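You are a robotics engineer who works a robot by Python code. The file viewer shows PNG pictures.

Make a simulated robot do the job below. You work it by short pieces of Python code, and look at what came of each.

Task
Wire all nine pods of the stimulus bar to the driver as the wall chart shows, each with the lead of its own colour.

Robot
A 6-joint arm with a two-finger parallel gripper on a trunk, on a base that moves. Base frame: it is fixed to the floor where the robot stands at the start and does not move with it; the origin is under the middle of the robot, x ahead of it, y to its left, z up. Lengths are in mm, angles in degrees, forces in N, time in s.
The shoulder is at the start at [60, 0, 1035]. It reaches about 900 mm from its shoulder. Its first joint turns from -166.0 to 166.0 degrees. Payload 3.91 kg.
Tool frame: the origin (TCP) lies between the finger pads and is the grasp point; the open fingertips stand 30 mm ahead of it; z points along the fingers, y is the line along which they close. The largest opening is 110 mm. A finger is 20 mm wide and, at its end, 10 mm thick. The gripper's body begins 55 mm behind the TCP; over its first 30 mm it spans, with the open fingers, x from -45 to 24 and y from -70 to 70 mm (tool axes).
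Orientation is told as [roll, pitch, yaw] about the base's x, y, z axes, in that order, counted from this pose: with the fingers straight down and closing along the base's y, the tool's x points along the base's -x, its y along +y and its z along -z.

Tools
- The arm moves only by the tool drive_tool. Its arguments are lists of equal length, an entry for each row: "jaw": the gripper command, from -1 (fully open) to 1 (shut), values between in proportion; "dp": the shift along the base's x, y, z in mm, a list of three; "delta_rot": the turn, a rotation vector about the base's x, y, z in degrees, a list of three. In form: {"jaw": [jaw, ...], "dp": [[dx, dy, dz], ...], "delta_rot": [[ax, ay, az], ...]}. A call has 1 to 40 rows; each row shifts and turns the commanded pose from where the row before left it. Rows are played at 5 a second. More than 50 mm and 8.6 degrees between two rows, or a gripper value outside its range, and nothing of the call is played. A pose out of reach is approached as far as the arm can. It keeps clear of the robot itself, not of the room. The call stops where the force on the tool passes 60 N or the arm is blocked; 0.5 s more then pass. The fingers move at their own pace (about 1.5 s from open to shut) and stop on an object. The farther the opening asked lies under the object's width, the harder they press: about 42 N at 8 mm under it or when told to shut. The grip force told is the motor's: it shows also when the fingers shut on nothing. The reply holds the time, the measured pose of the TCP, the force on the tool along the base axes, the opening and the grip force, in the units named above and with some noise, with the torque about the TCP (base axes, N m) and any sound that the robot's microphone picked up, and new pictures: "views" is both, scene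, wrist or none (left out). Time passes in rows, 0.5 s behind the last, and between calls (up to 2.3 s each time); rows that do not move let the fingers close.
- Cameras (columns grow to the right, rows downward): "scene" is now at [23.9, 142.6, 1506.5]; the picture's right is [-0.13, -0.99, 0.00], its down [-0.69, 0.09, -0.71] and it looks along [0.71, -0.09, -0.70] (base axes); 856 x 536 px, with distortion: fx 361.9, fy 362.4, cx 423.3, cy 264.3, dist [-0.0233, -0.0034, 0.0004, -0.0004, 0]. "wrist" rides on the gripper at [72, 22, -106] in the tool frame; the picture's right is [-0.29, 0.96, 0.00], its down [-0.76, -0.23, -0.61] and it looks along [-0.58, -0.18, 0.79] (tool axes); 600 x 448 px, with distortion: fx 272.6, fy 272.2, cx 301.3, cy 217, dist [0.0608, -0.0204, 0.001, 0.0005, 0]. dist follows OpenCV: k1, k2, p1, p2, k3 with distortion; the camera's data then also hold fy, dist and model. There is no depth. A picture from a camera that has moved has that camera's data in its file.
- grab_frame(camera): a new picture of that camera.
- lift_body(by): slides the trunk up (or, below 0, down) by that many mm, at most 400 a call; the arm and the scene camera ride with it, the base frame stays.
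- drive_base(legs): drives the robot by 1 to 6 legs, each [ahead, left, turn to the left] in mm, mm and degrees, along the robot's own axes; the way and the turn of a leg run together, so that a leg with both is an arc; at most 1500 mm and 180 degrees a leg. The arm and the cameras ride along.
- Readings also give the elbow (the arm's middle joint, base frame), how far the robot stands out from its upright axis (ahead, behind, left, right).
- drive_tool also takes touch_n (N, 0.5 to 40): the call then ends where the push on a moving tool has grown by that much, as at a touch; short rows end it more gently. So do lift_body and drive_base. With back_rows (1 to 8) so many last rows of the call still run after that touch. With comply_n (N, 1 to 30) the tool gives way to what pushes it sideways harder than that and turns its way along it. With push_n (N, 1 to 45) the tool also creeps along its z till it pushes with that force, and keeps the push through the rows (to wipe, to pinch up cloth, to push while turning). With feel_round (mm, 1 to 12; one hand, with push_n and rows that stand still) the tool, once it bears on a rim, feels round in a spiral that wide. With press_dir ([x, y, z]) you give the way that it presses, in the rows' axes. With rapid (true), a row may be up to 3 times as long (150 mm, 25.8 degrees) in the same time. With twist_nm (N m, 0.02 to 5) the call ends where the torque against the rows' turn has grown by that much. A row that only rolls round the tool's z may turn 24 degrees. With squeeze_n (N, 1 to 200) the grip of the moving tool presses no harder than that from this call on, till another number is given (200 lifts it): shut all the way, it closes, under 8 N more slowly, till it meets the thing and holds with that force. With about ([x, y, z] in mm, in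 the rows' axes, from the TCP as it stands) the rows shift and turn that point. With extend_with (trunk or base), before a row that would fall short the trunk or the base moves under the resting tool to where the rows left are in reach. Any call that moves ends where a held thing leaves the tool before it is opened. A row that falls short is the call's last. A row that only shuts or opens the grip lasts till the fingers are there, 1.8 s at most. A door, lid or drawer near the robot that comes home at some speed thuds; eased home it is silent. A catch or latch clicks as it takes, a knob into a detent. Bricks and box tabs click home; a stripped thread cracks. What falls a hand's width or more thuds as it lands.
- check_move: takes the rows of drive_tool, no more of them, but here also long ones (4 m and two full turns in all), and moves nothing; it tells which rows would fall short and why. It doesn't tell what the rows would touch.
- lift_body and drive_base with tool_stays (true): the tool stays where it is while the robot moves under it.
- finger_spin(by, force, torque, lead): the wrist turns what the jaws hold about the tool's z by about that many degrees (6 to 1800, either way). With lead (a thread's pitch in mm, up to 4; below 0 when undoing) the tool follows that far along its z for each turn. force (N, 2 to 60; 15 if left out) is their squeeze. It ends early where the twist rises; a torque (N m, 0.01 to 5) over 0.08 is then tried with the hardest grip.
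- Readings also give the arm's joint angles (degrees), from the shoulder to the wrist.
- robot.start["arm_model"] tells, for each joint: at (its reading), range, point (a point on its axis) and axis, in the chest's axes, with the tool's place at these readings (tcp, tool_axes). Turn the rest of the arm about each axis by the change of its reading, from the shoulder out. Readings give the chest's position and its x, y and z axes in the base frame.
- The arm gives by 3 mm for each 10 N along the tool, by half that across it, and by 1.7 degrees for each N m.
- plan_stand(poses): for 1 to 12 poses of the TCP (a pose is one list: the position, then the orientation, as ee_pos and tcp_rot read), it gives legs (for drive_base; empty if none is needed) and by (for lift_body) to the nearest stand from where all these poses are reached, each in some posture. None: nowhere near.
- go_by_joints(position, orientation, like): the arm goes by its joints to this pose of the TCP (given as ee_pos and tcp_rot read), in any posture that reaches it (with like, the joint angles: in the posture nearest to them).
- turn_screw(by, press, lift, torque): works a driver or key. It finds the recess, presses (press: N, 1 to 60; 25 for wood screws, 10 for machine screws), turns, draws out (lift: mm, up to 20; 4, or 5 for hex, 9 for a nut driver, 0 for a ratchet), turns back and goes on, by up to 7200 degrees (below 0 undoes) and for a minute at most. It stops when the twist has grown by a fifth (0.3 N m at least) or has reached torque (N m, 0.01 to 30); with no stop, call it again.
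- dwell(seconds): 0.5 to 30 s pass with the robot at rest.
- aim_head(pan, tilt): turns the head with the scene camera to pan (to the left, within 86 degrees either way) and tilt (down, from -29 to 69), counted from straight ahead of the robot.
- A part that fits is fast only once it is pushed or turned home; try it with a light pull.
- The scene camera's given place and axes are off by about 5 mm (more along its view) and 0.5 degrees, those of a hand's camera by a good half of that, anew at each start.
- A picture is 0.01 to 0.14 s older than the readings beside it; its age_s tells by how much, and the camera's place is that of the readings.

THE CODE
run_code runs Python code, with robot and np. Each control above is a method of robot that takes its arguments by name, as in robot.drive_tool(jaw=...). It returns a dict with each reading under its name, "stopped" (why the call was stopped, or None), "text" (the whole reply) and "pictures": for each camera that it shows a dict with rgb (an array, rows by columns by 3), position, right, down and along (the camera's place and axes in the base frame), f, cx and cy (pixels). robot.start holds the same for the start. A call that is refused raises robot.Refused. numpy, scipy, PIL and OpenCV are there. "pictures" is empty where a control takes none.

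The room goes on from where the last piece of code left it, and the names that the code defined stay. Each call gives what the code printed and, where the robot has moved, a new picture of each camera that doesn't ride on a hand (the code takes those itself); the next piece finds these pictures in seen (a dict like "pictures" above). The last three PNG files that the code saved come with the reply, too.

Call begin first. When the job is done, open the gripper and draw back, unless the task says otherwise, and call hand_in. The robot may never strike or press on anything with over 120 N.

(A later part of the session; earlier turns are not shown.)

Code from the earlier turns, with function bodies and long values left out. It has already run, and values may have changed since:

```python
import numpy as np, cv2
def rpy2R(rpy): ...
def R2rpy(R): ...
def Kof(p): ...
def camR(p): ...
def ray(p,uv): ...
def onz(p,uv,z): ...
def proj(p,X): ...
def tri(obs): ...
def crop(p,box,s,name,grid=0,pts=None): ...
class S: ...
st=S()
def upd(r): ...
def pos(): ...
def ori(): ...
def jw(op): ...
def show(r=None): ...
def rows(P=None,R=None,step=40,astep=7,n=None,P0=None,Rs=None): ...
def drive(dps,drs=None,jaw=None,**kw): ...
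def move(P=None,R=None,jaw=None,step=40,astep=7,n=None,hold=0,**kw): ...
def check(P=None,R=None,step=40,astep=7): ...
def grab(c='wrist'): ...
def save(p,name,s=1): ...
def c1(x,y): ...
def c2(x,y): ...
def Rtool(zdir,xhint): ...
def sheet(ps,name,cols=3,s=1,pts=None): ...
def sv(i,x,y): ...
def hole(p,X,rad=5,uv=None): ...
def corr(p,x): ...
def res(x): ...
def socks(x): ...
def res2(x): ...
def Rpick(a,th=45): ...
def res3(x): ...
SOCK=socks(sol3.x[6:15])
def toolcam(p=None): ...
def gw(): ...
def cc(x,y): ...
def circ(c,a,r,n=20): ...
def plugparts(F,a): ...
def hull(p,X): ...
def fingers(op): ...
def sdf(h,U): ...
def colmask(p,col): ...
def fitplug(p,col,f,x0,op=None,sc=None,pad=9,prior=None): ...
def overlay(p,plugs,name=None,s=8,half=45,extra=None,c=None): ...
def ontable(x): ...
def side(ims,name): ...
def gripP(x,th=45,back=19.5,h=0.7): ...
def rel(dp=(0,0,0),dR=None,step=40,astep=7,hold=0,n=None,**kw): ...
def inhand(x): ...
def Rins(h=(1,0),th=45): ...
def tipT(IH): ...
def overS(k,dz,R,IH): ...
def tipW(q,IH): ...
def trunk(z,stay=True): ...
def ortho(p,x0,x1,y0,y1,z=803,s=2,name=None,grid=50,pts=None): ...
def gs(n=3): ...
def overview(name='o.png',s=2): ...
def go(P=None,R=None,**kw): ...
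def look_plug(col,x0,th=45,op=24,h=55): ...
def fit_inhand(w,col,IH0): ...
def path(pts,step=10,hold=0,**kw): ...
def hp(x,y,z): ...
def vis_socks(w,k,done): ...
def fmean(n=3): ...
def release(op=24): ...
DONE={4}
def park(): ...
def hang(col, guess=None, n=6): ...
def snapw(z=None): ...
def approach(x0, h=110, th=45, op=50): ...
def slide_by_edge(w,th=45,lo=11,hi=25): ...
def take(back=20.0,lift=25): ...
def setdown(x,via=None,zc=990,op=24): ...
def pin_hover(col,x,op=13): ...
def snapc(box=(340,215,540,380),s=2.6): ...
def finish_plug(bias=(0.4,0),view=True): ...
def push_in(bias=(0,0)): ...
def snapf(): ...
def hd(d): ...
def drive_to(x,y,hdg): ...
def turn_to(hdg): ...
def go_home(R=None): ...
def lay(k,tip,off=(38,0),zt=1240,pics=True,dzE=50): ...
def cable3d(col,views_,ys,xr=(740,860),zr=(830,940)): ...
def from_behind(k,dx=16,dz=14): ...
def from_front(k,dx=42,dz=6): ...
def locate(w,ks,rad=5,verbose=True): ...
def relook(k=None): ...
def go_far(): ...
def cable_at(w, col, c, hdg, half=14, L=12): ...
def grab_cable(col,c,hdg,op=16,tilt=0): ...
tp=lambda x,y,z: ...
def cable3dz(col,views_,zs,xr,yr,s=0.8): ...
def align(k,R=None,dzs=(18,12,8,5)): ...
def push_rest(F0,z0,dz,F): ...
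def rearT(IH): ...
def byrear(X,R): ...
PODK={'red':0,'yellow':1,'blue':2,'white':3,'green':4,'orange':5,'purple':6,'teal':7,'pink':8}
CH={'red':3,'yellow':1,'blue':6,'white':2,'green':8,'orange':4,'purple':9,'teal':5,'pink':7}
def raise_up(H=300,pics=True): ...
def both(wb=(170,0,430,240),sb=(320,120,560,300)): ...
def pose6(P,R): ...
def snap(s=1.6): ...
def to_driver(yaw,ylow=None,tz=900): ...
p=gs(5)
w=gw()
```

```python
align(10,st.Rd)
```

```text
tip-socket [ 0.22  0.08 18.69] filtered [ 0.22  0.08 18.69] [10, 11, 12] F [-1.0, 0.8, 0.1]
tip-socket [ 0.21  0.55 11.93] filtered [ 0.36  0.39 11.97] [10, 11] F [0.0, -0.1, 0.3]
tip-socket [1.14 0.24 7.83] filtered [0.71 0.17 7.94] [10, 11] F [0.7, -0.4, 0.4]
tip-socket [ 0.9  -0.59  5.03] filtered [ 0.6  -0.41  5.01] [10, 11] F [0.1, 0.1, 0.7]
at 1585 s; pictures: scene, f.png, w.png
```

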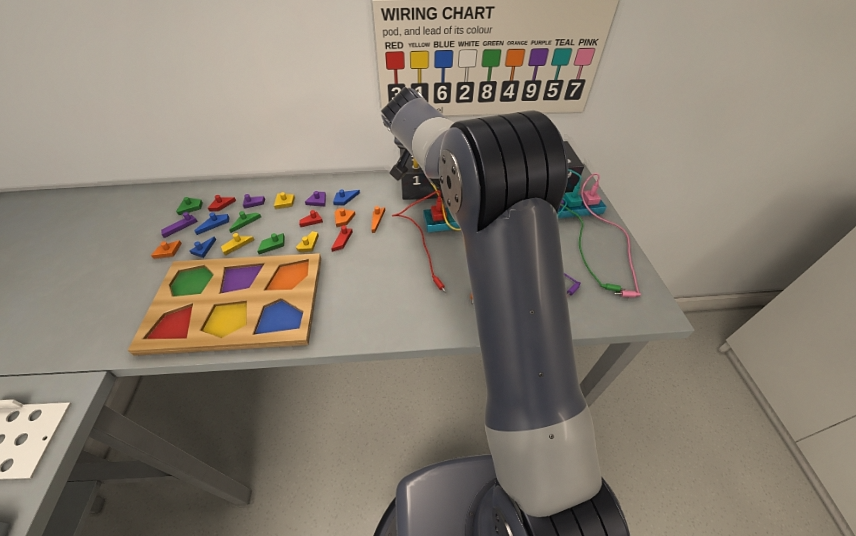

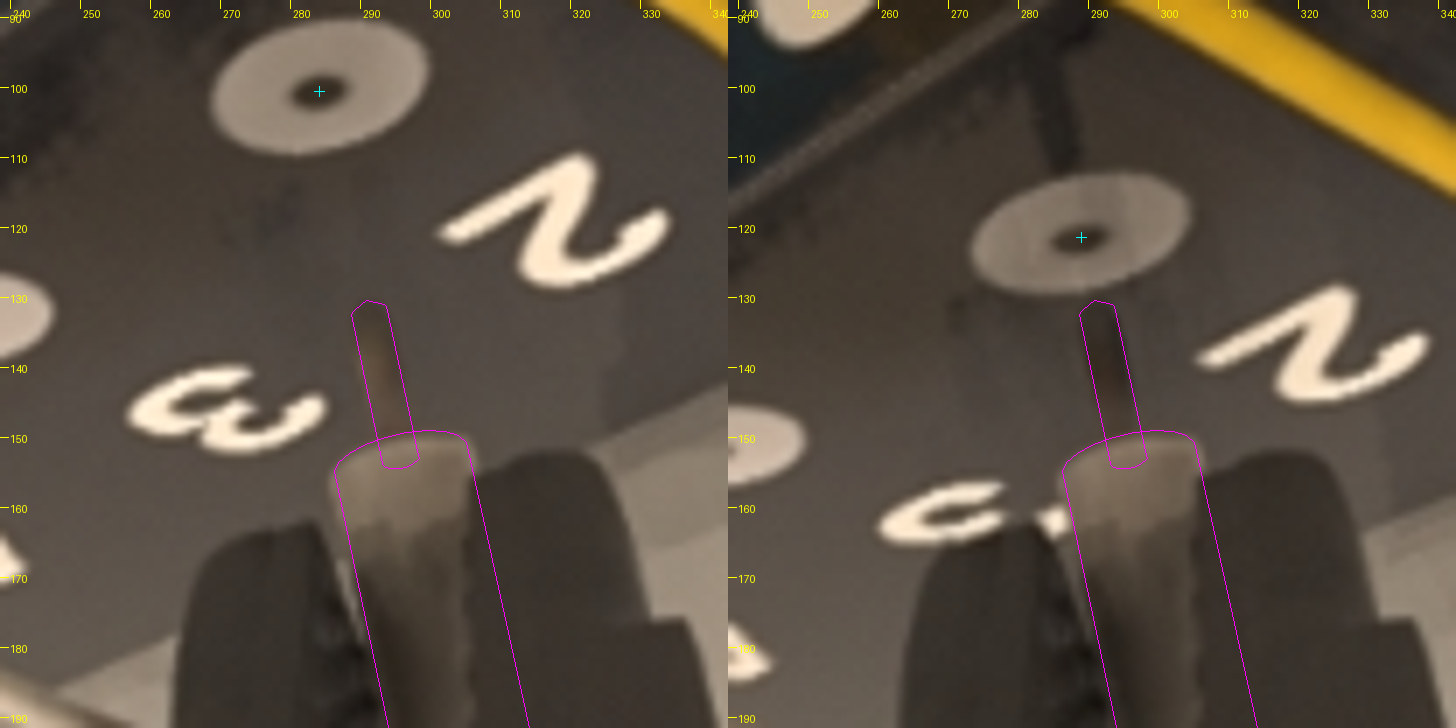

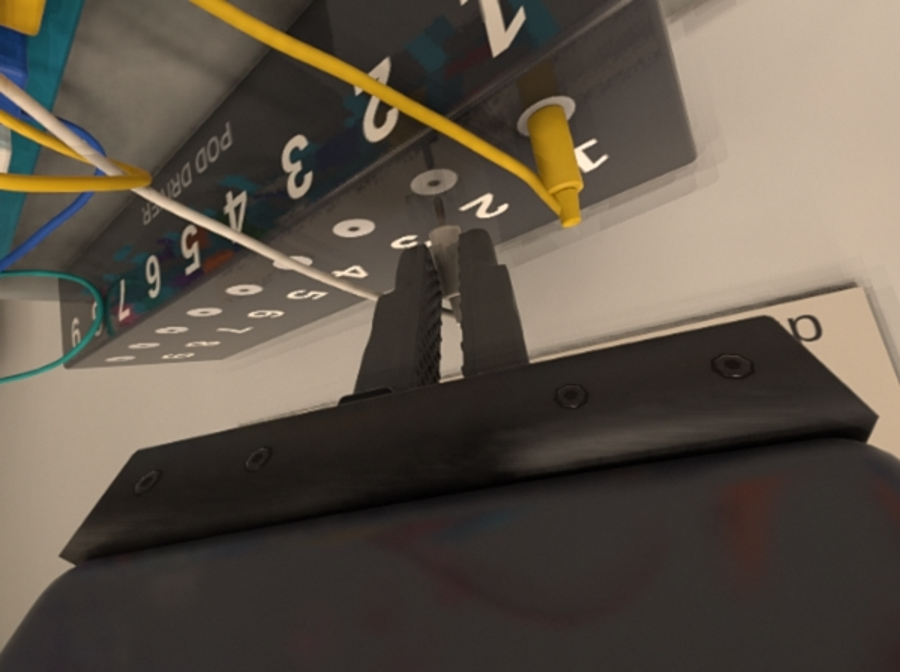

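```python
def finish_plug(bias=0.45,view=True):
    h=ori()[:2,2]; h=h/np.linalg.norm(h)
    ok=push_in(bias=bias*h); print('seated',ok)
    if ok:
        release(); rel([-45*h[0],-45*h[1],70],step=12,hold=2); save(gw(),'w.png',1.5)
        if view: park(); overview()
    return ok
finish_plug(); print(DONE)
```

```text
cmd -4 z -5.3 [ 1.01 -0.25  0.71]
 cmd -6 z -6.6 [ 0.65 -0.6   2.8 ]
 cmd -8 z -10.0 [1.36 0.63 2.42]
 cmd -10 z -9.4 [1.58 0.63 3.63]
 cmd -13 z -10.7 [-1.07  0.4   7.04]
 cmd -16 z -11.1 [-1.32 -0.14 10.01]
 cmd -19 z -15.3 [ 0.65 -0.05  7.7 ]
 cmd -22 z -15.4 [-1.65 -0.14 13.27]
 cmd -24 z -15.6 [ 0.69 -0.22 16.57]
locate [] shift [0. 0. 0.] [0. 0. 0.] res []
pressed tip [  0.64  -0.7  -14.14]
seated True
  pull -15.5 -15.2 [ 1.34 -1.2   2.62]
  pull -14.5 -15.1 [1.25 0.19 0.59]
  pull -13.5 -15.0 [ 0.57 -1.18 -2.78]
held True reseated with [-0.2  -2.27  5.86]
{0, 1, 2, 3, 4, 5, 6, 7, 8, 9, 10}
at 1621 s; pictures: scene, g.png, w.png, o.png
```

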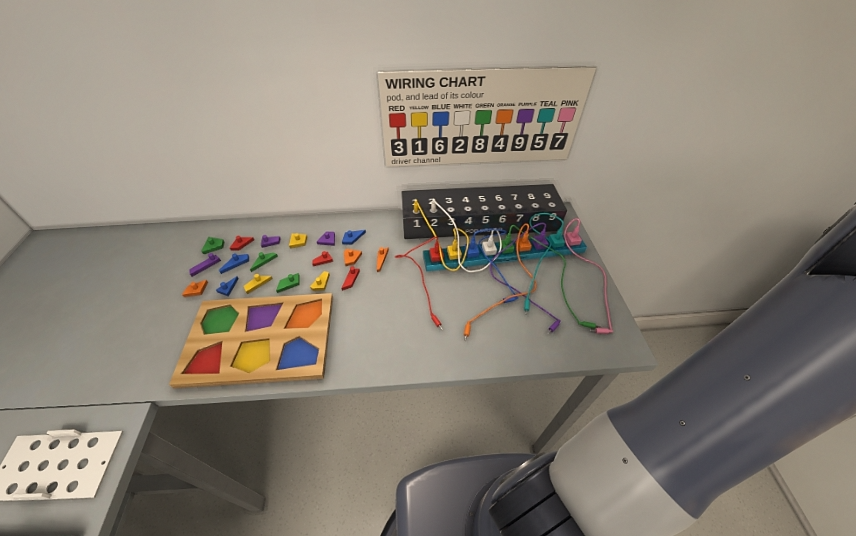

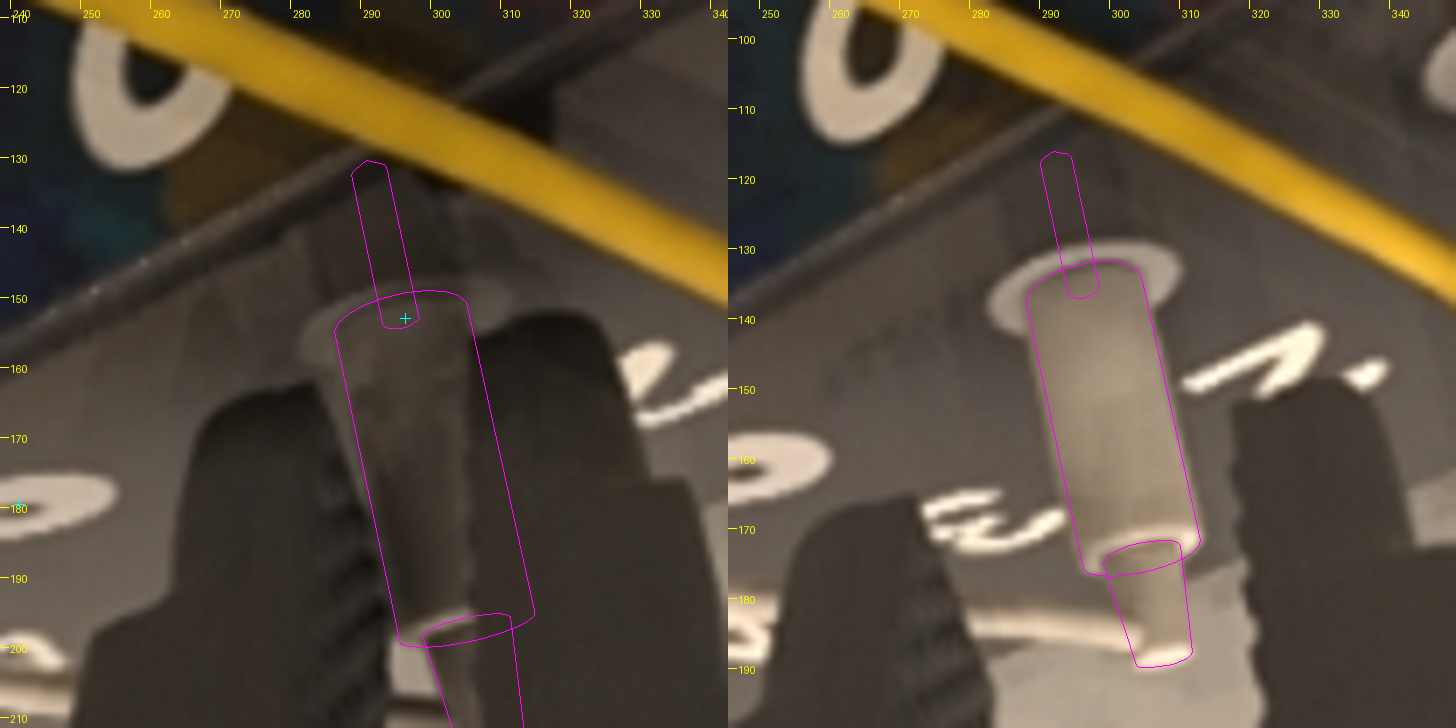

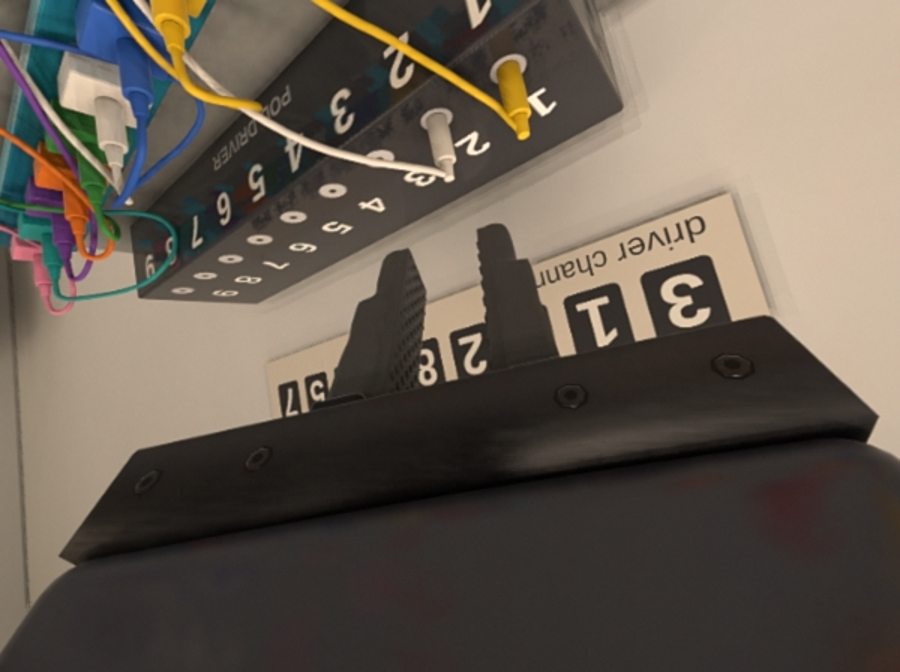

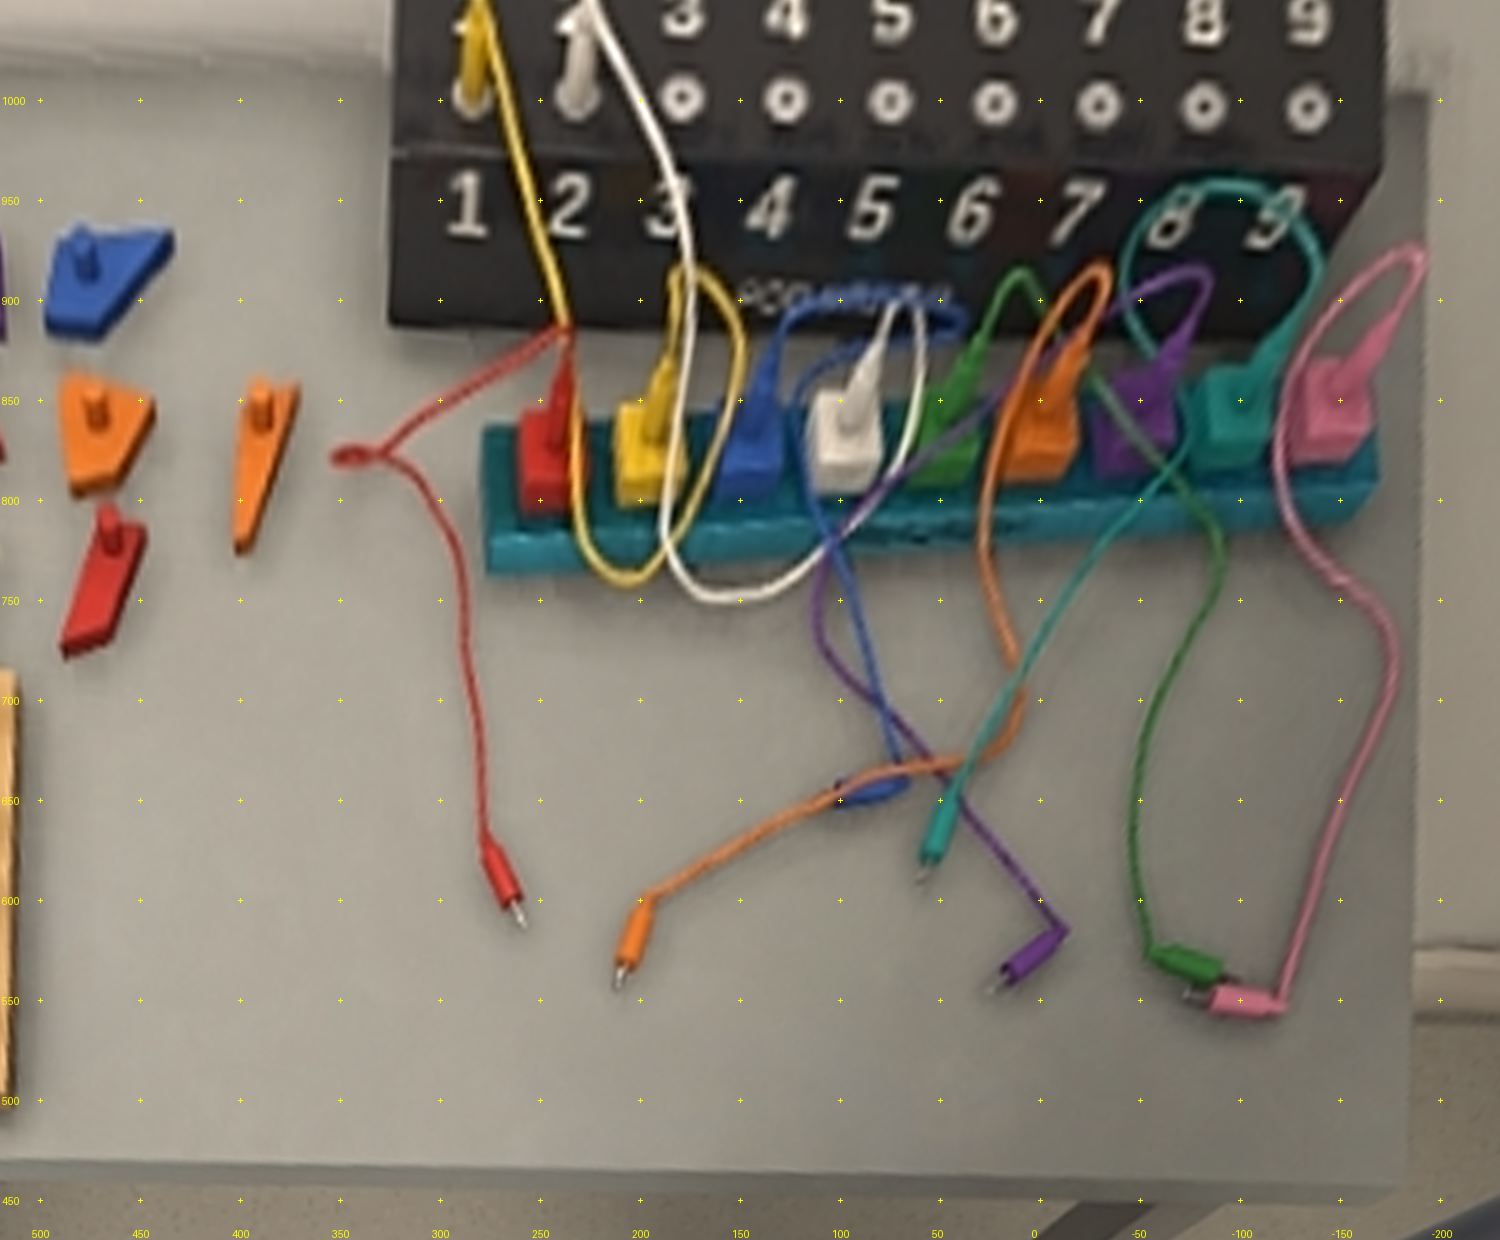

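```python
x0=[593,263,207]
approach(x0,h=100); look_plug('red',x0,op=22)
```

```text
t 1628.7 pos [622.1, 278.0, 925.4] rot [-0.3, 45.3, 27.1] F [-0.7, 0.6, 0.2] T [-0.01, 0.0, 0.01] op 50.3 gf 0.0 stop None q [-15.4, 57.7, 0.0, 60.2, -9.1, 106.4, -11.2] []
far fit [594.13 263.38 202.7 ] 0.9820402245336665
near fit [593.65 261.3  203.09] 0.9776986447744193
at 1631 s; pictures: scene, f.png
```

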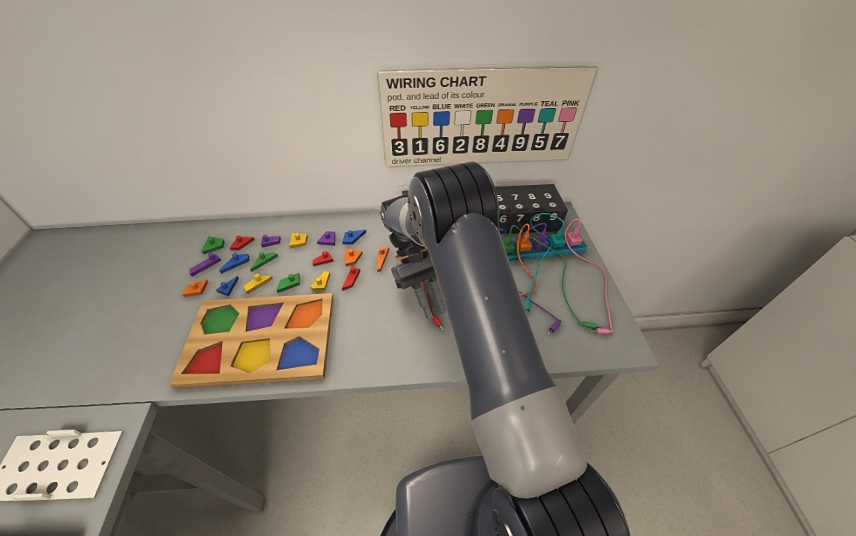

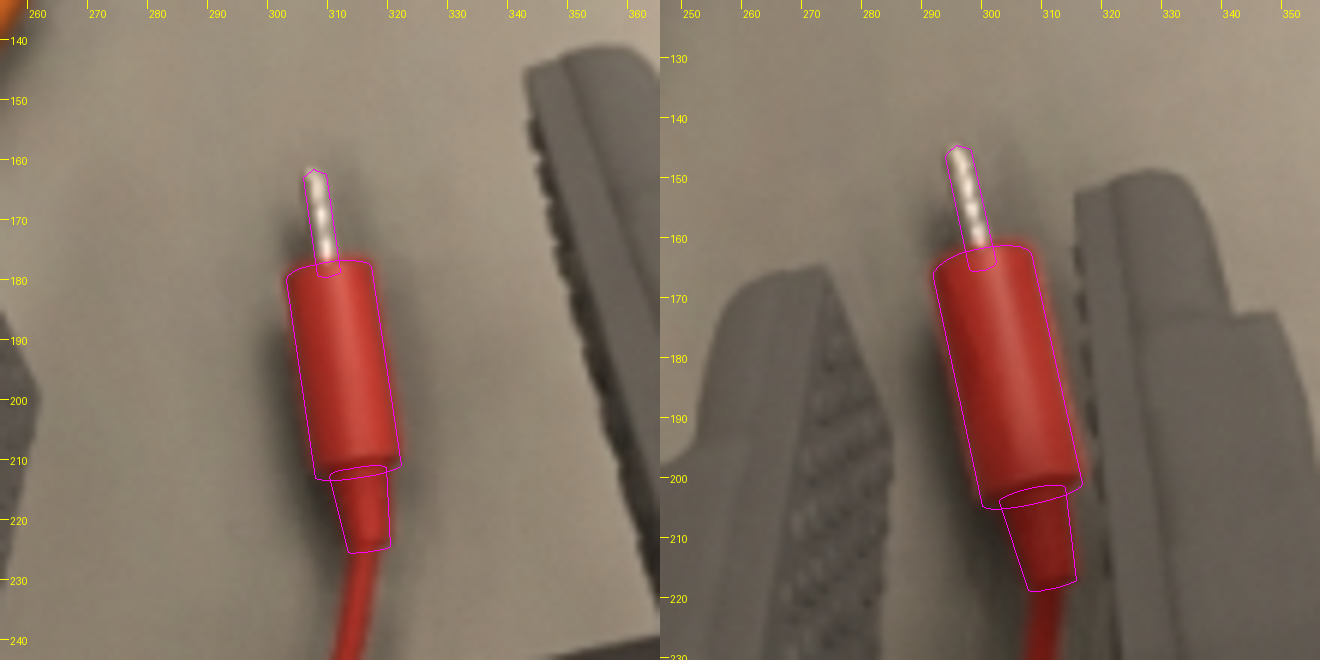

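```python
take(back=20)
raise_up(H=265)
```

```text
STOPPED stopped in row 10: the force on the tool changed by as much as was asked; the commanded pose now lies on the row's line, as far along as the tool got
touch True [-0.84, -0.59, 1.67] corner height -0.0 0.6
opening 10.2 [0.8, 0.1, 0.9]
in hand [20.7  5.4  0.   0.1] op 10.2
[659. 270. 940.] 145
[0.4, 0.2, 0.0]
[ 707.  261. 1050.] 191
[0.4, -1.3, -0.5]
[ 777.  245. 1143.] 265
[0.1, -0.2, -0.5]
at 1648 s; pictures: scene, g.png, s.png, w.png
```

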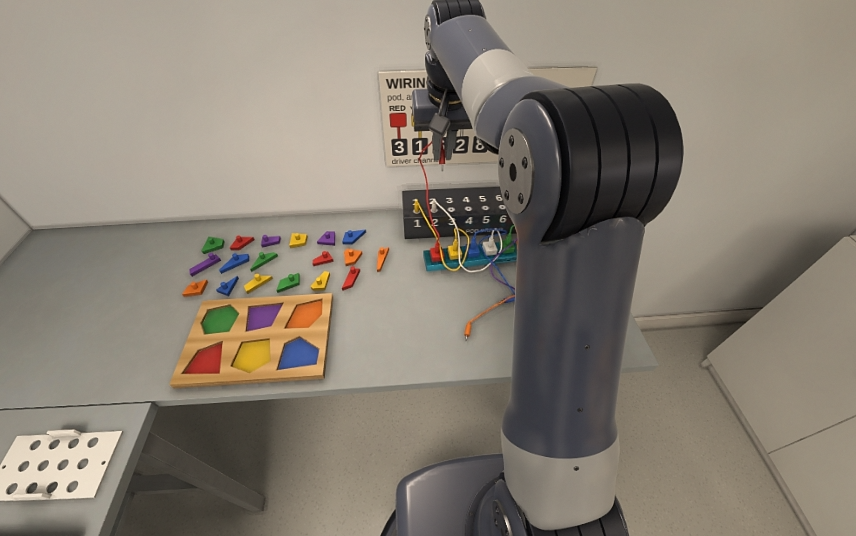

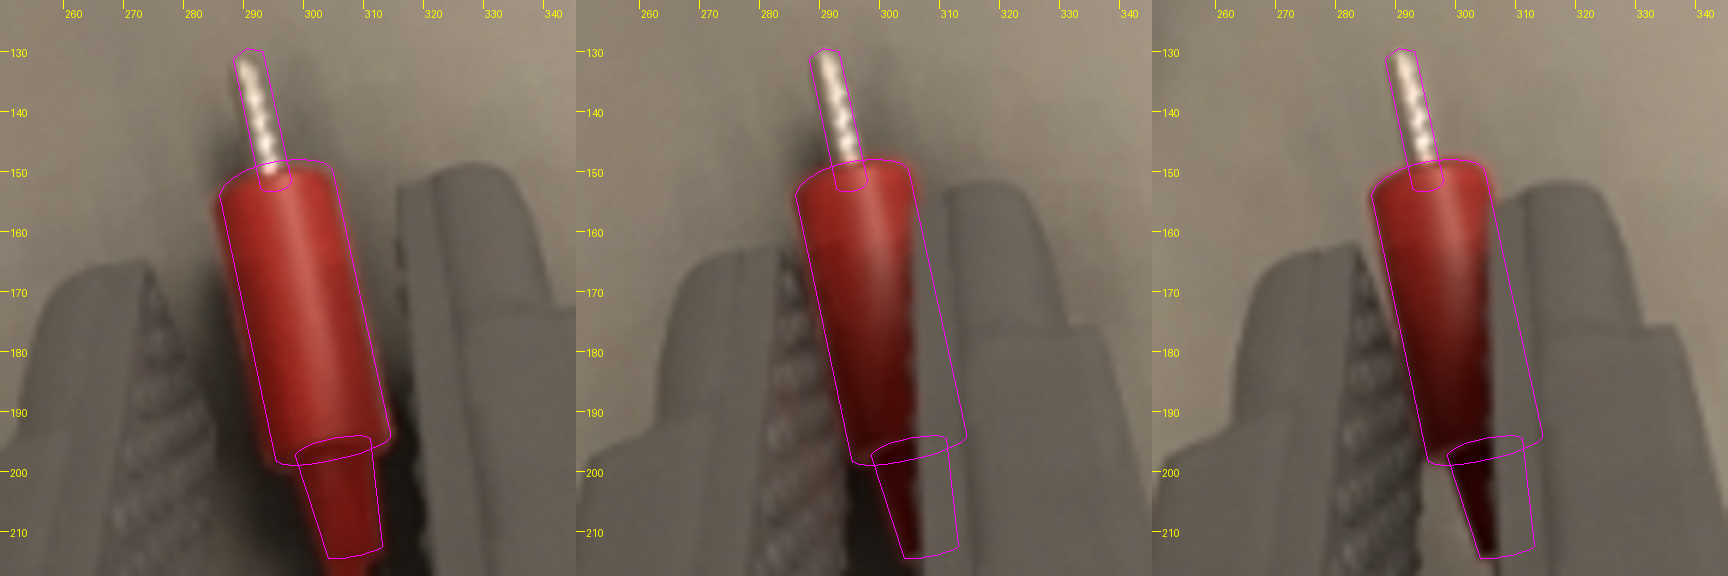

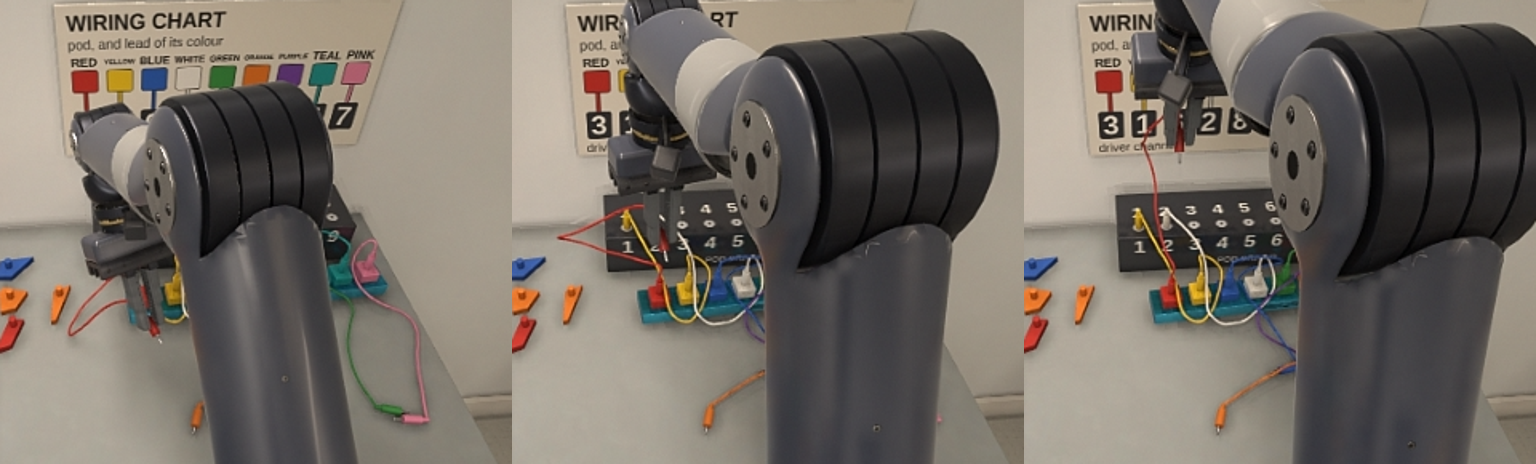

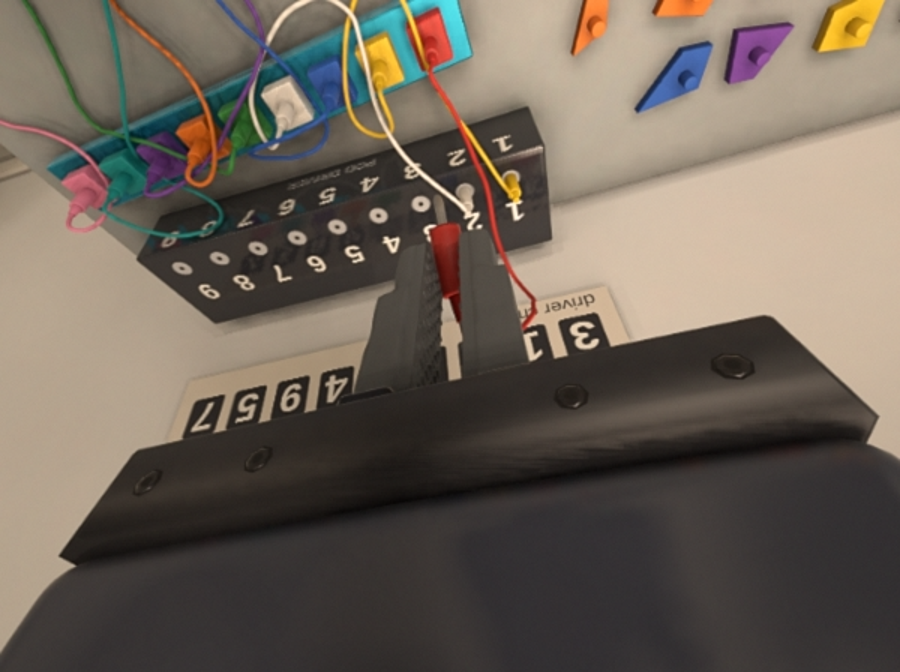

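```python
def to_driver(yaw,ylow=None,tz=900,dz1=36,z0=1150):
    k=8+CH[st.col]; top=SOCK[PODK[st.col]]+[0,0,36]; y=top[1] if ylow is None else ylow; sg=np.sign(SOCK[k][1]-y); ims=[]
    R=Rins(hd(yaw*0.8),th=68); path([(byrear([845,y,z0],R),R),(byrear([853,y,1060],R),R)],step=8,hold=1)
    trunk(tz); ims.append(gw())
    R=Rins(hd(yaw)); path([(byrear([858,y,990+dz1-36],R),R)],step=6,hold=1); ims.append(gw())
    path([(overS(k,dz1,R,st.IH)+[-38,-12*sg,0],R)],step=6,hold=1); ims.append(gw())
    path([(overS(k,dz1-8,R,st.IH)+[-5,0,0],R),(overS(k,22,R,st.IH),R)],step=5,hold=3); show(); st.Rd=R
    side([crop(g,(60,0,540,300),1.25,None) for g in ims],'g.png'); save(gw(),'w.png',1.5)
to_driver(18,ylow=235,dz1=50,z0=1120)
```

```text
t 1662.3 pos [880.8, 187.1, 950.6] rot [0.0, -44.9, 18.1] F [0.1, -0.5, -0.4] T [0.01, -0.02, -0.04] op 10.2 gf 41.4 stop None q [5.1, 42.5, 0.0, 58.3, 26.1, 39.8, -37.7] []
at 1662 s; pictures: scene, g.png, w.png
```

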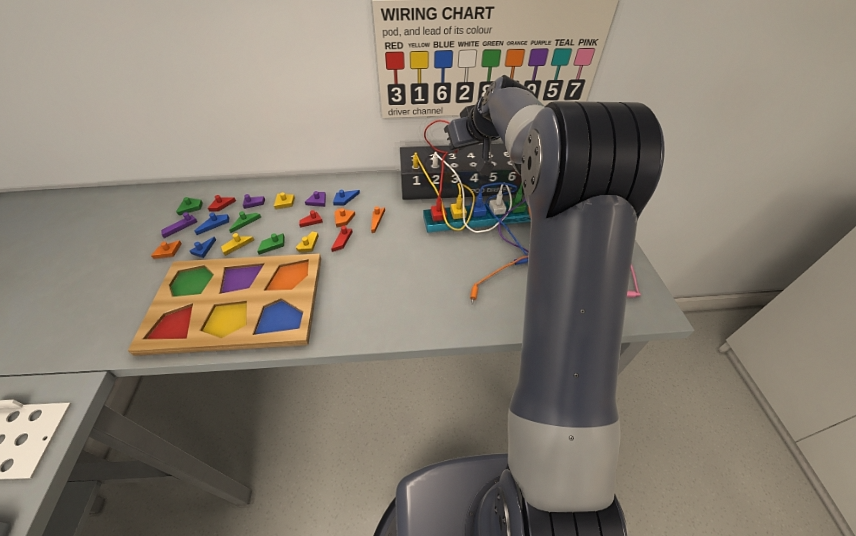

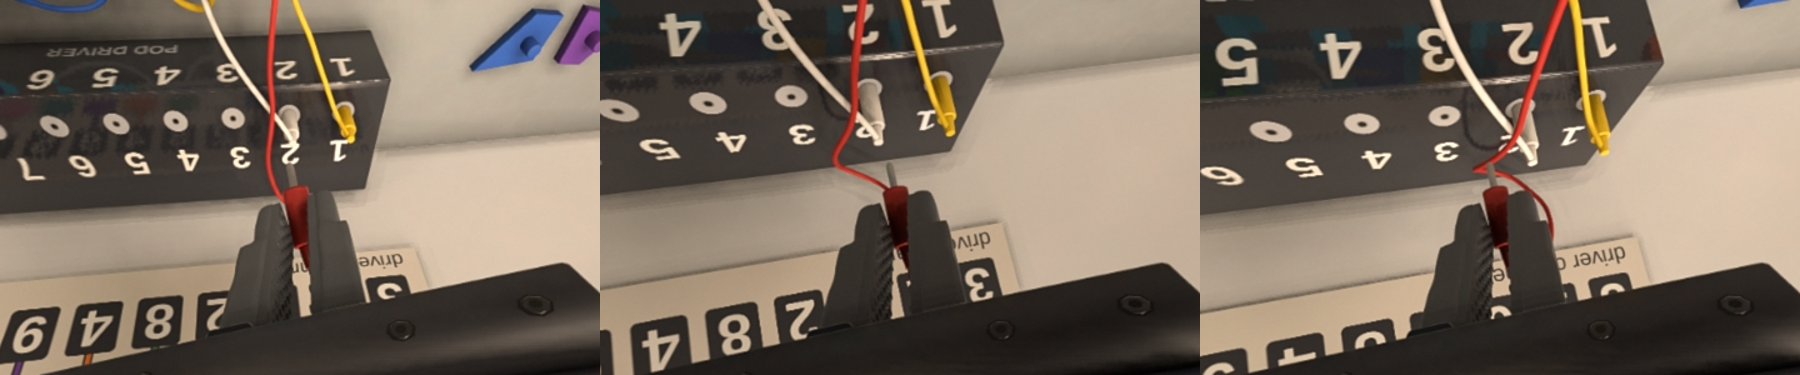

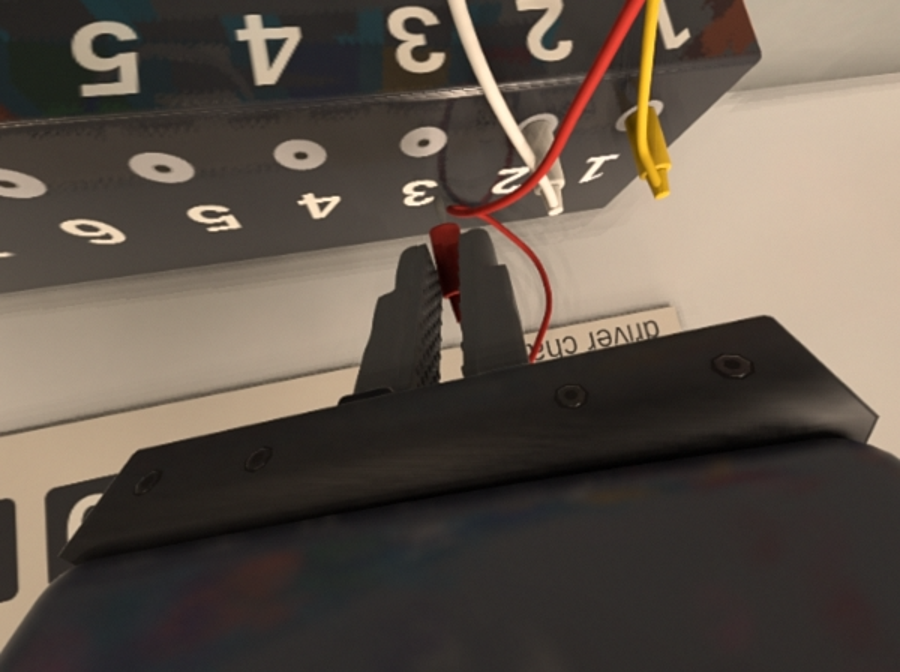

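```python
align(11,st.Rd)
```

```text
tip-socket [-0.59  1.34 18.74] filtered [-0.59  1.34 18.74] [11, 12, 13] F [1.0, 0.0, -0.1]
tip-socket [ 0.76 -0.1  11.44] filtered [ 0.63 -0.07 11.72] [11, 12, 13] F [0.9, 0.0, -0.2]
tip-socket [0.58 0.45 7.49] filtered [0.53 0.31 7.83] [11, 12, 13, 14] F [-0.1, 0.7, 0.3]
tip-socket [ 0.78 -0.3   5.28] filtered [ 0.57 -0.21  5.07] [11, 12, 13] F [-0.3, 0.3, -0.7]
at 1666 s; pictures: scene, f.png, w.png
```

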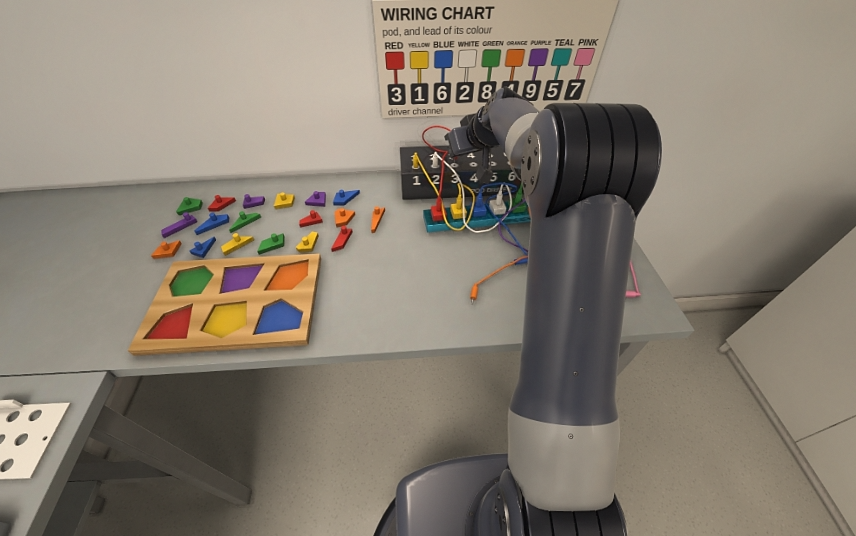

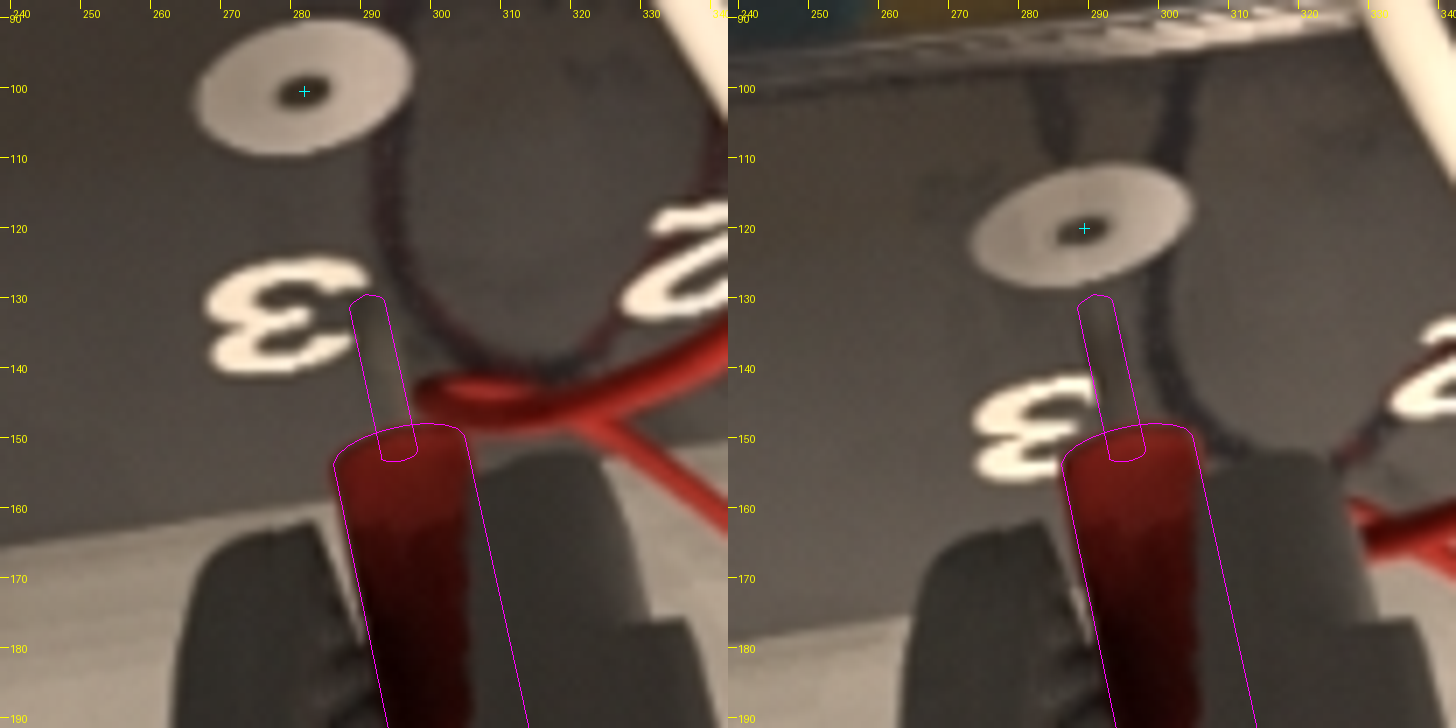

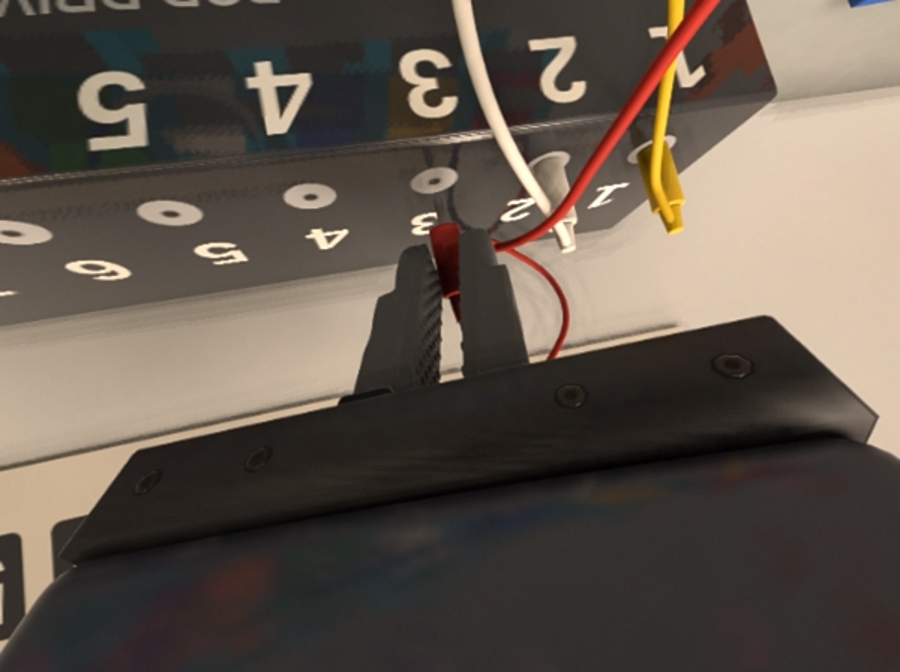

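```python
finish_plug(); print(DONE)
```

```text
cmd -4 z -4.0 [-0.04 -1.45  1.85]
 cmd -6 z -5.3 [ 0.31 -1.57  2.91]
 cmd -8 z -8.4 [ 0.42 -0.14  2.07]
 cmd -10 z -10.2 [0.56 0.78 5.1 ]
 cmd -13 z -11.1 [0.9  0.16 6.92]
 cmd -16 z -12.4 [ 0.45 -0.57 10.68]
 cmd -19 z -15.5 [ 0.58 -0.84  8.72]
 cmd -22 z -15.6 [ 0.55 -0.21 13.54]
 cmd -24 z -15.7 [-1.64  2.07 16.52]
locate [] shift [0. 0. 0.] [0. 0. 0.] res []
pressed tip [  0.47  -0.41 -14.44]
seated True
  pull -15.4 -15.3 [-1.53  0.78  3.87]
  pull -14.4 -15.3 [ 0.75 -0.95  2.53]
  pull -13.4 -15.3 [0.51 0.82 0.55]
  pull -12.4 -15.6 [-0.4  -0.66 -3.01]
held True reseated with [-1.07 -0.27  4.07]
{0, 1, 2, 3, 4, 5, 6, 7, 8, 9, 10, 11}
at 1702 s; pictures: scene, g.png, w.png, o.png
```

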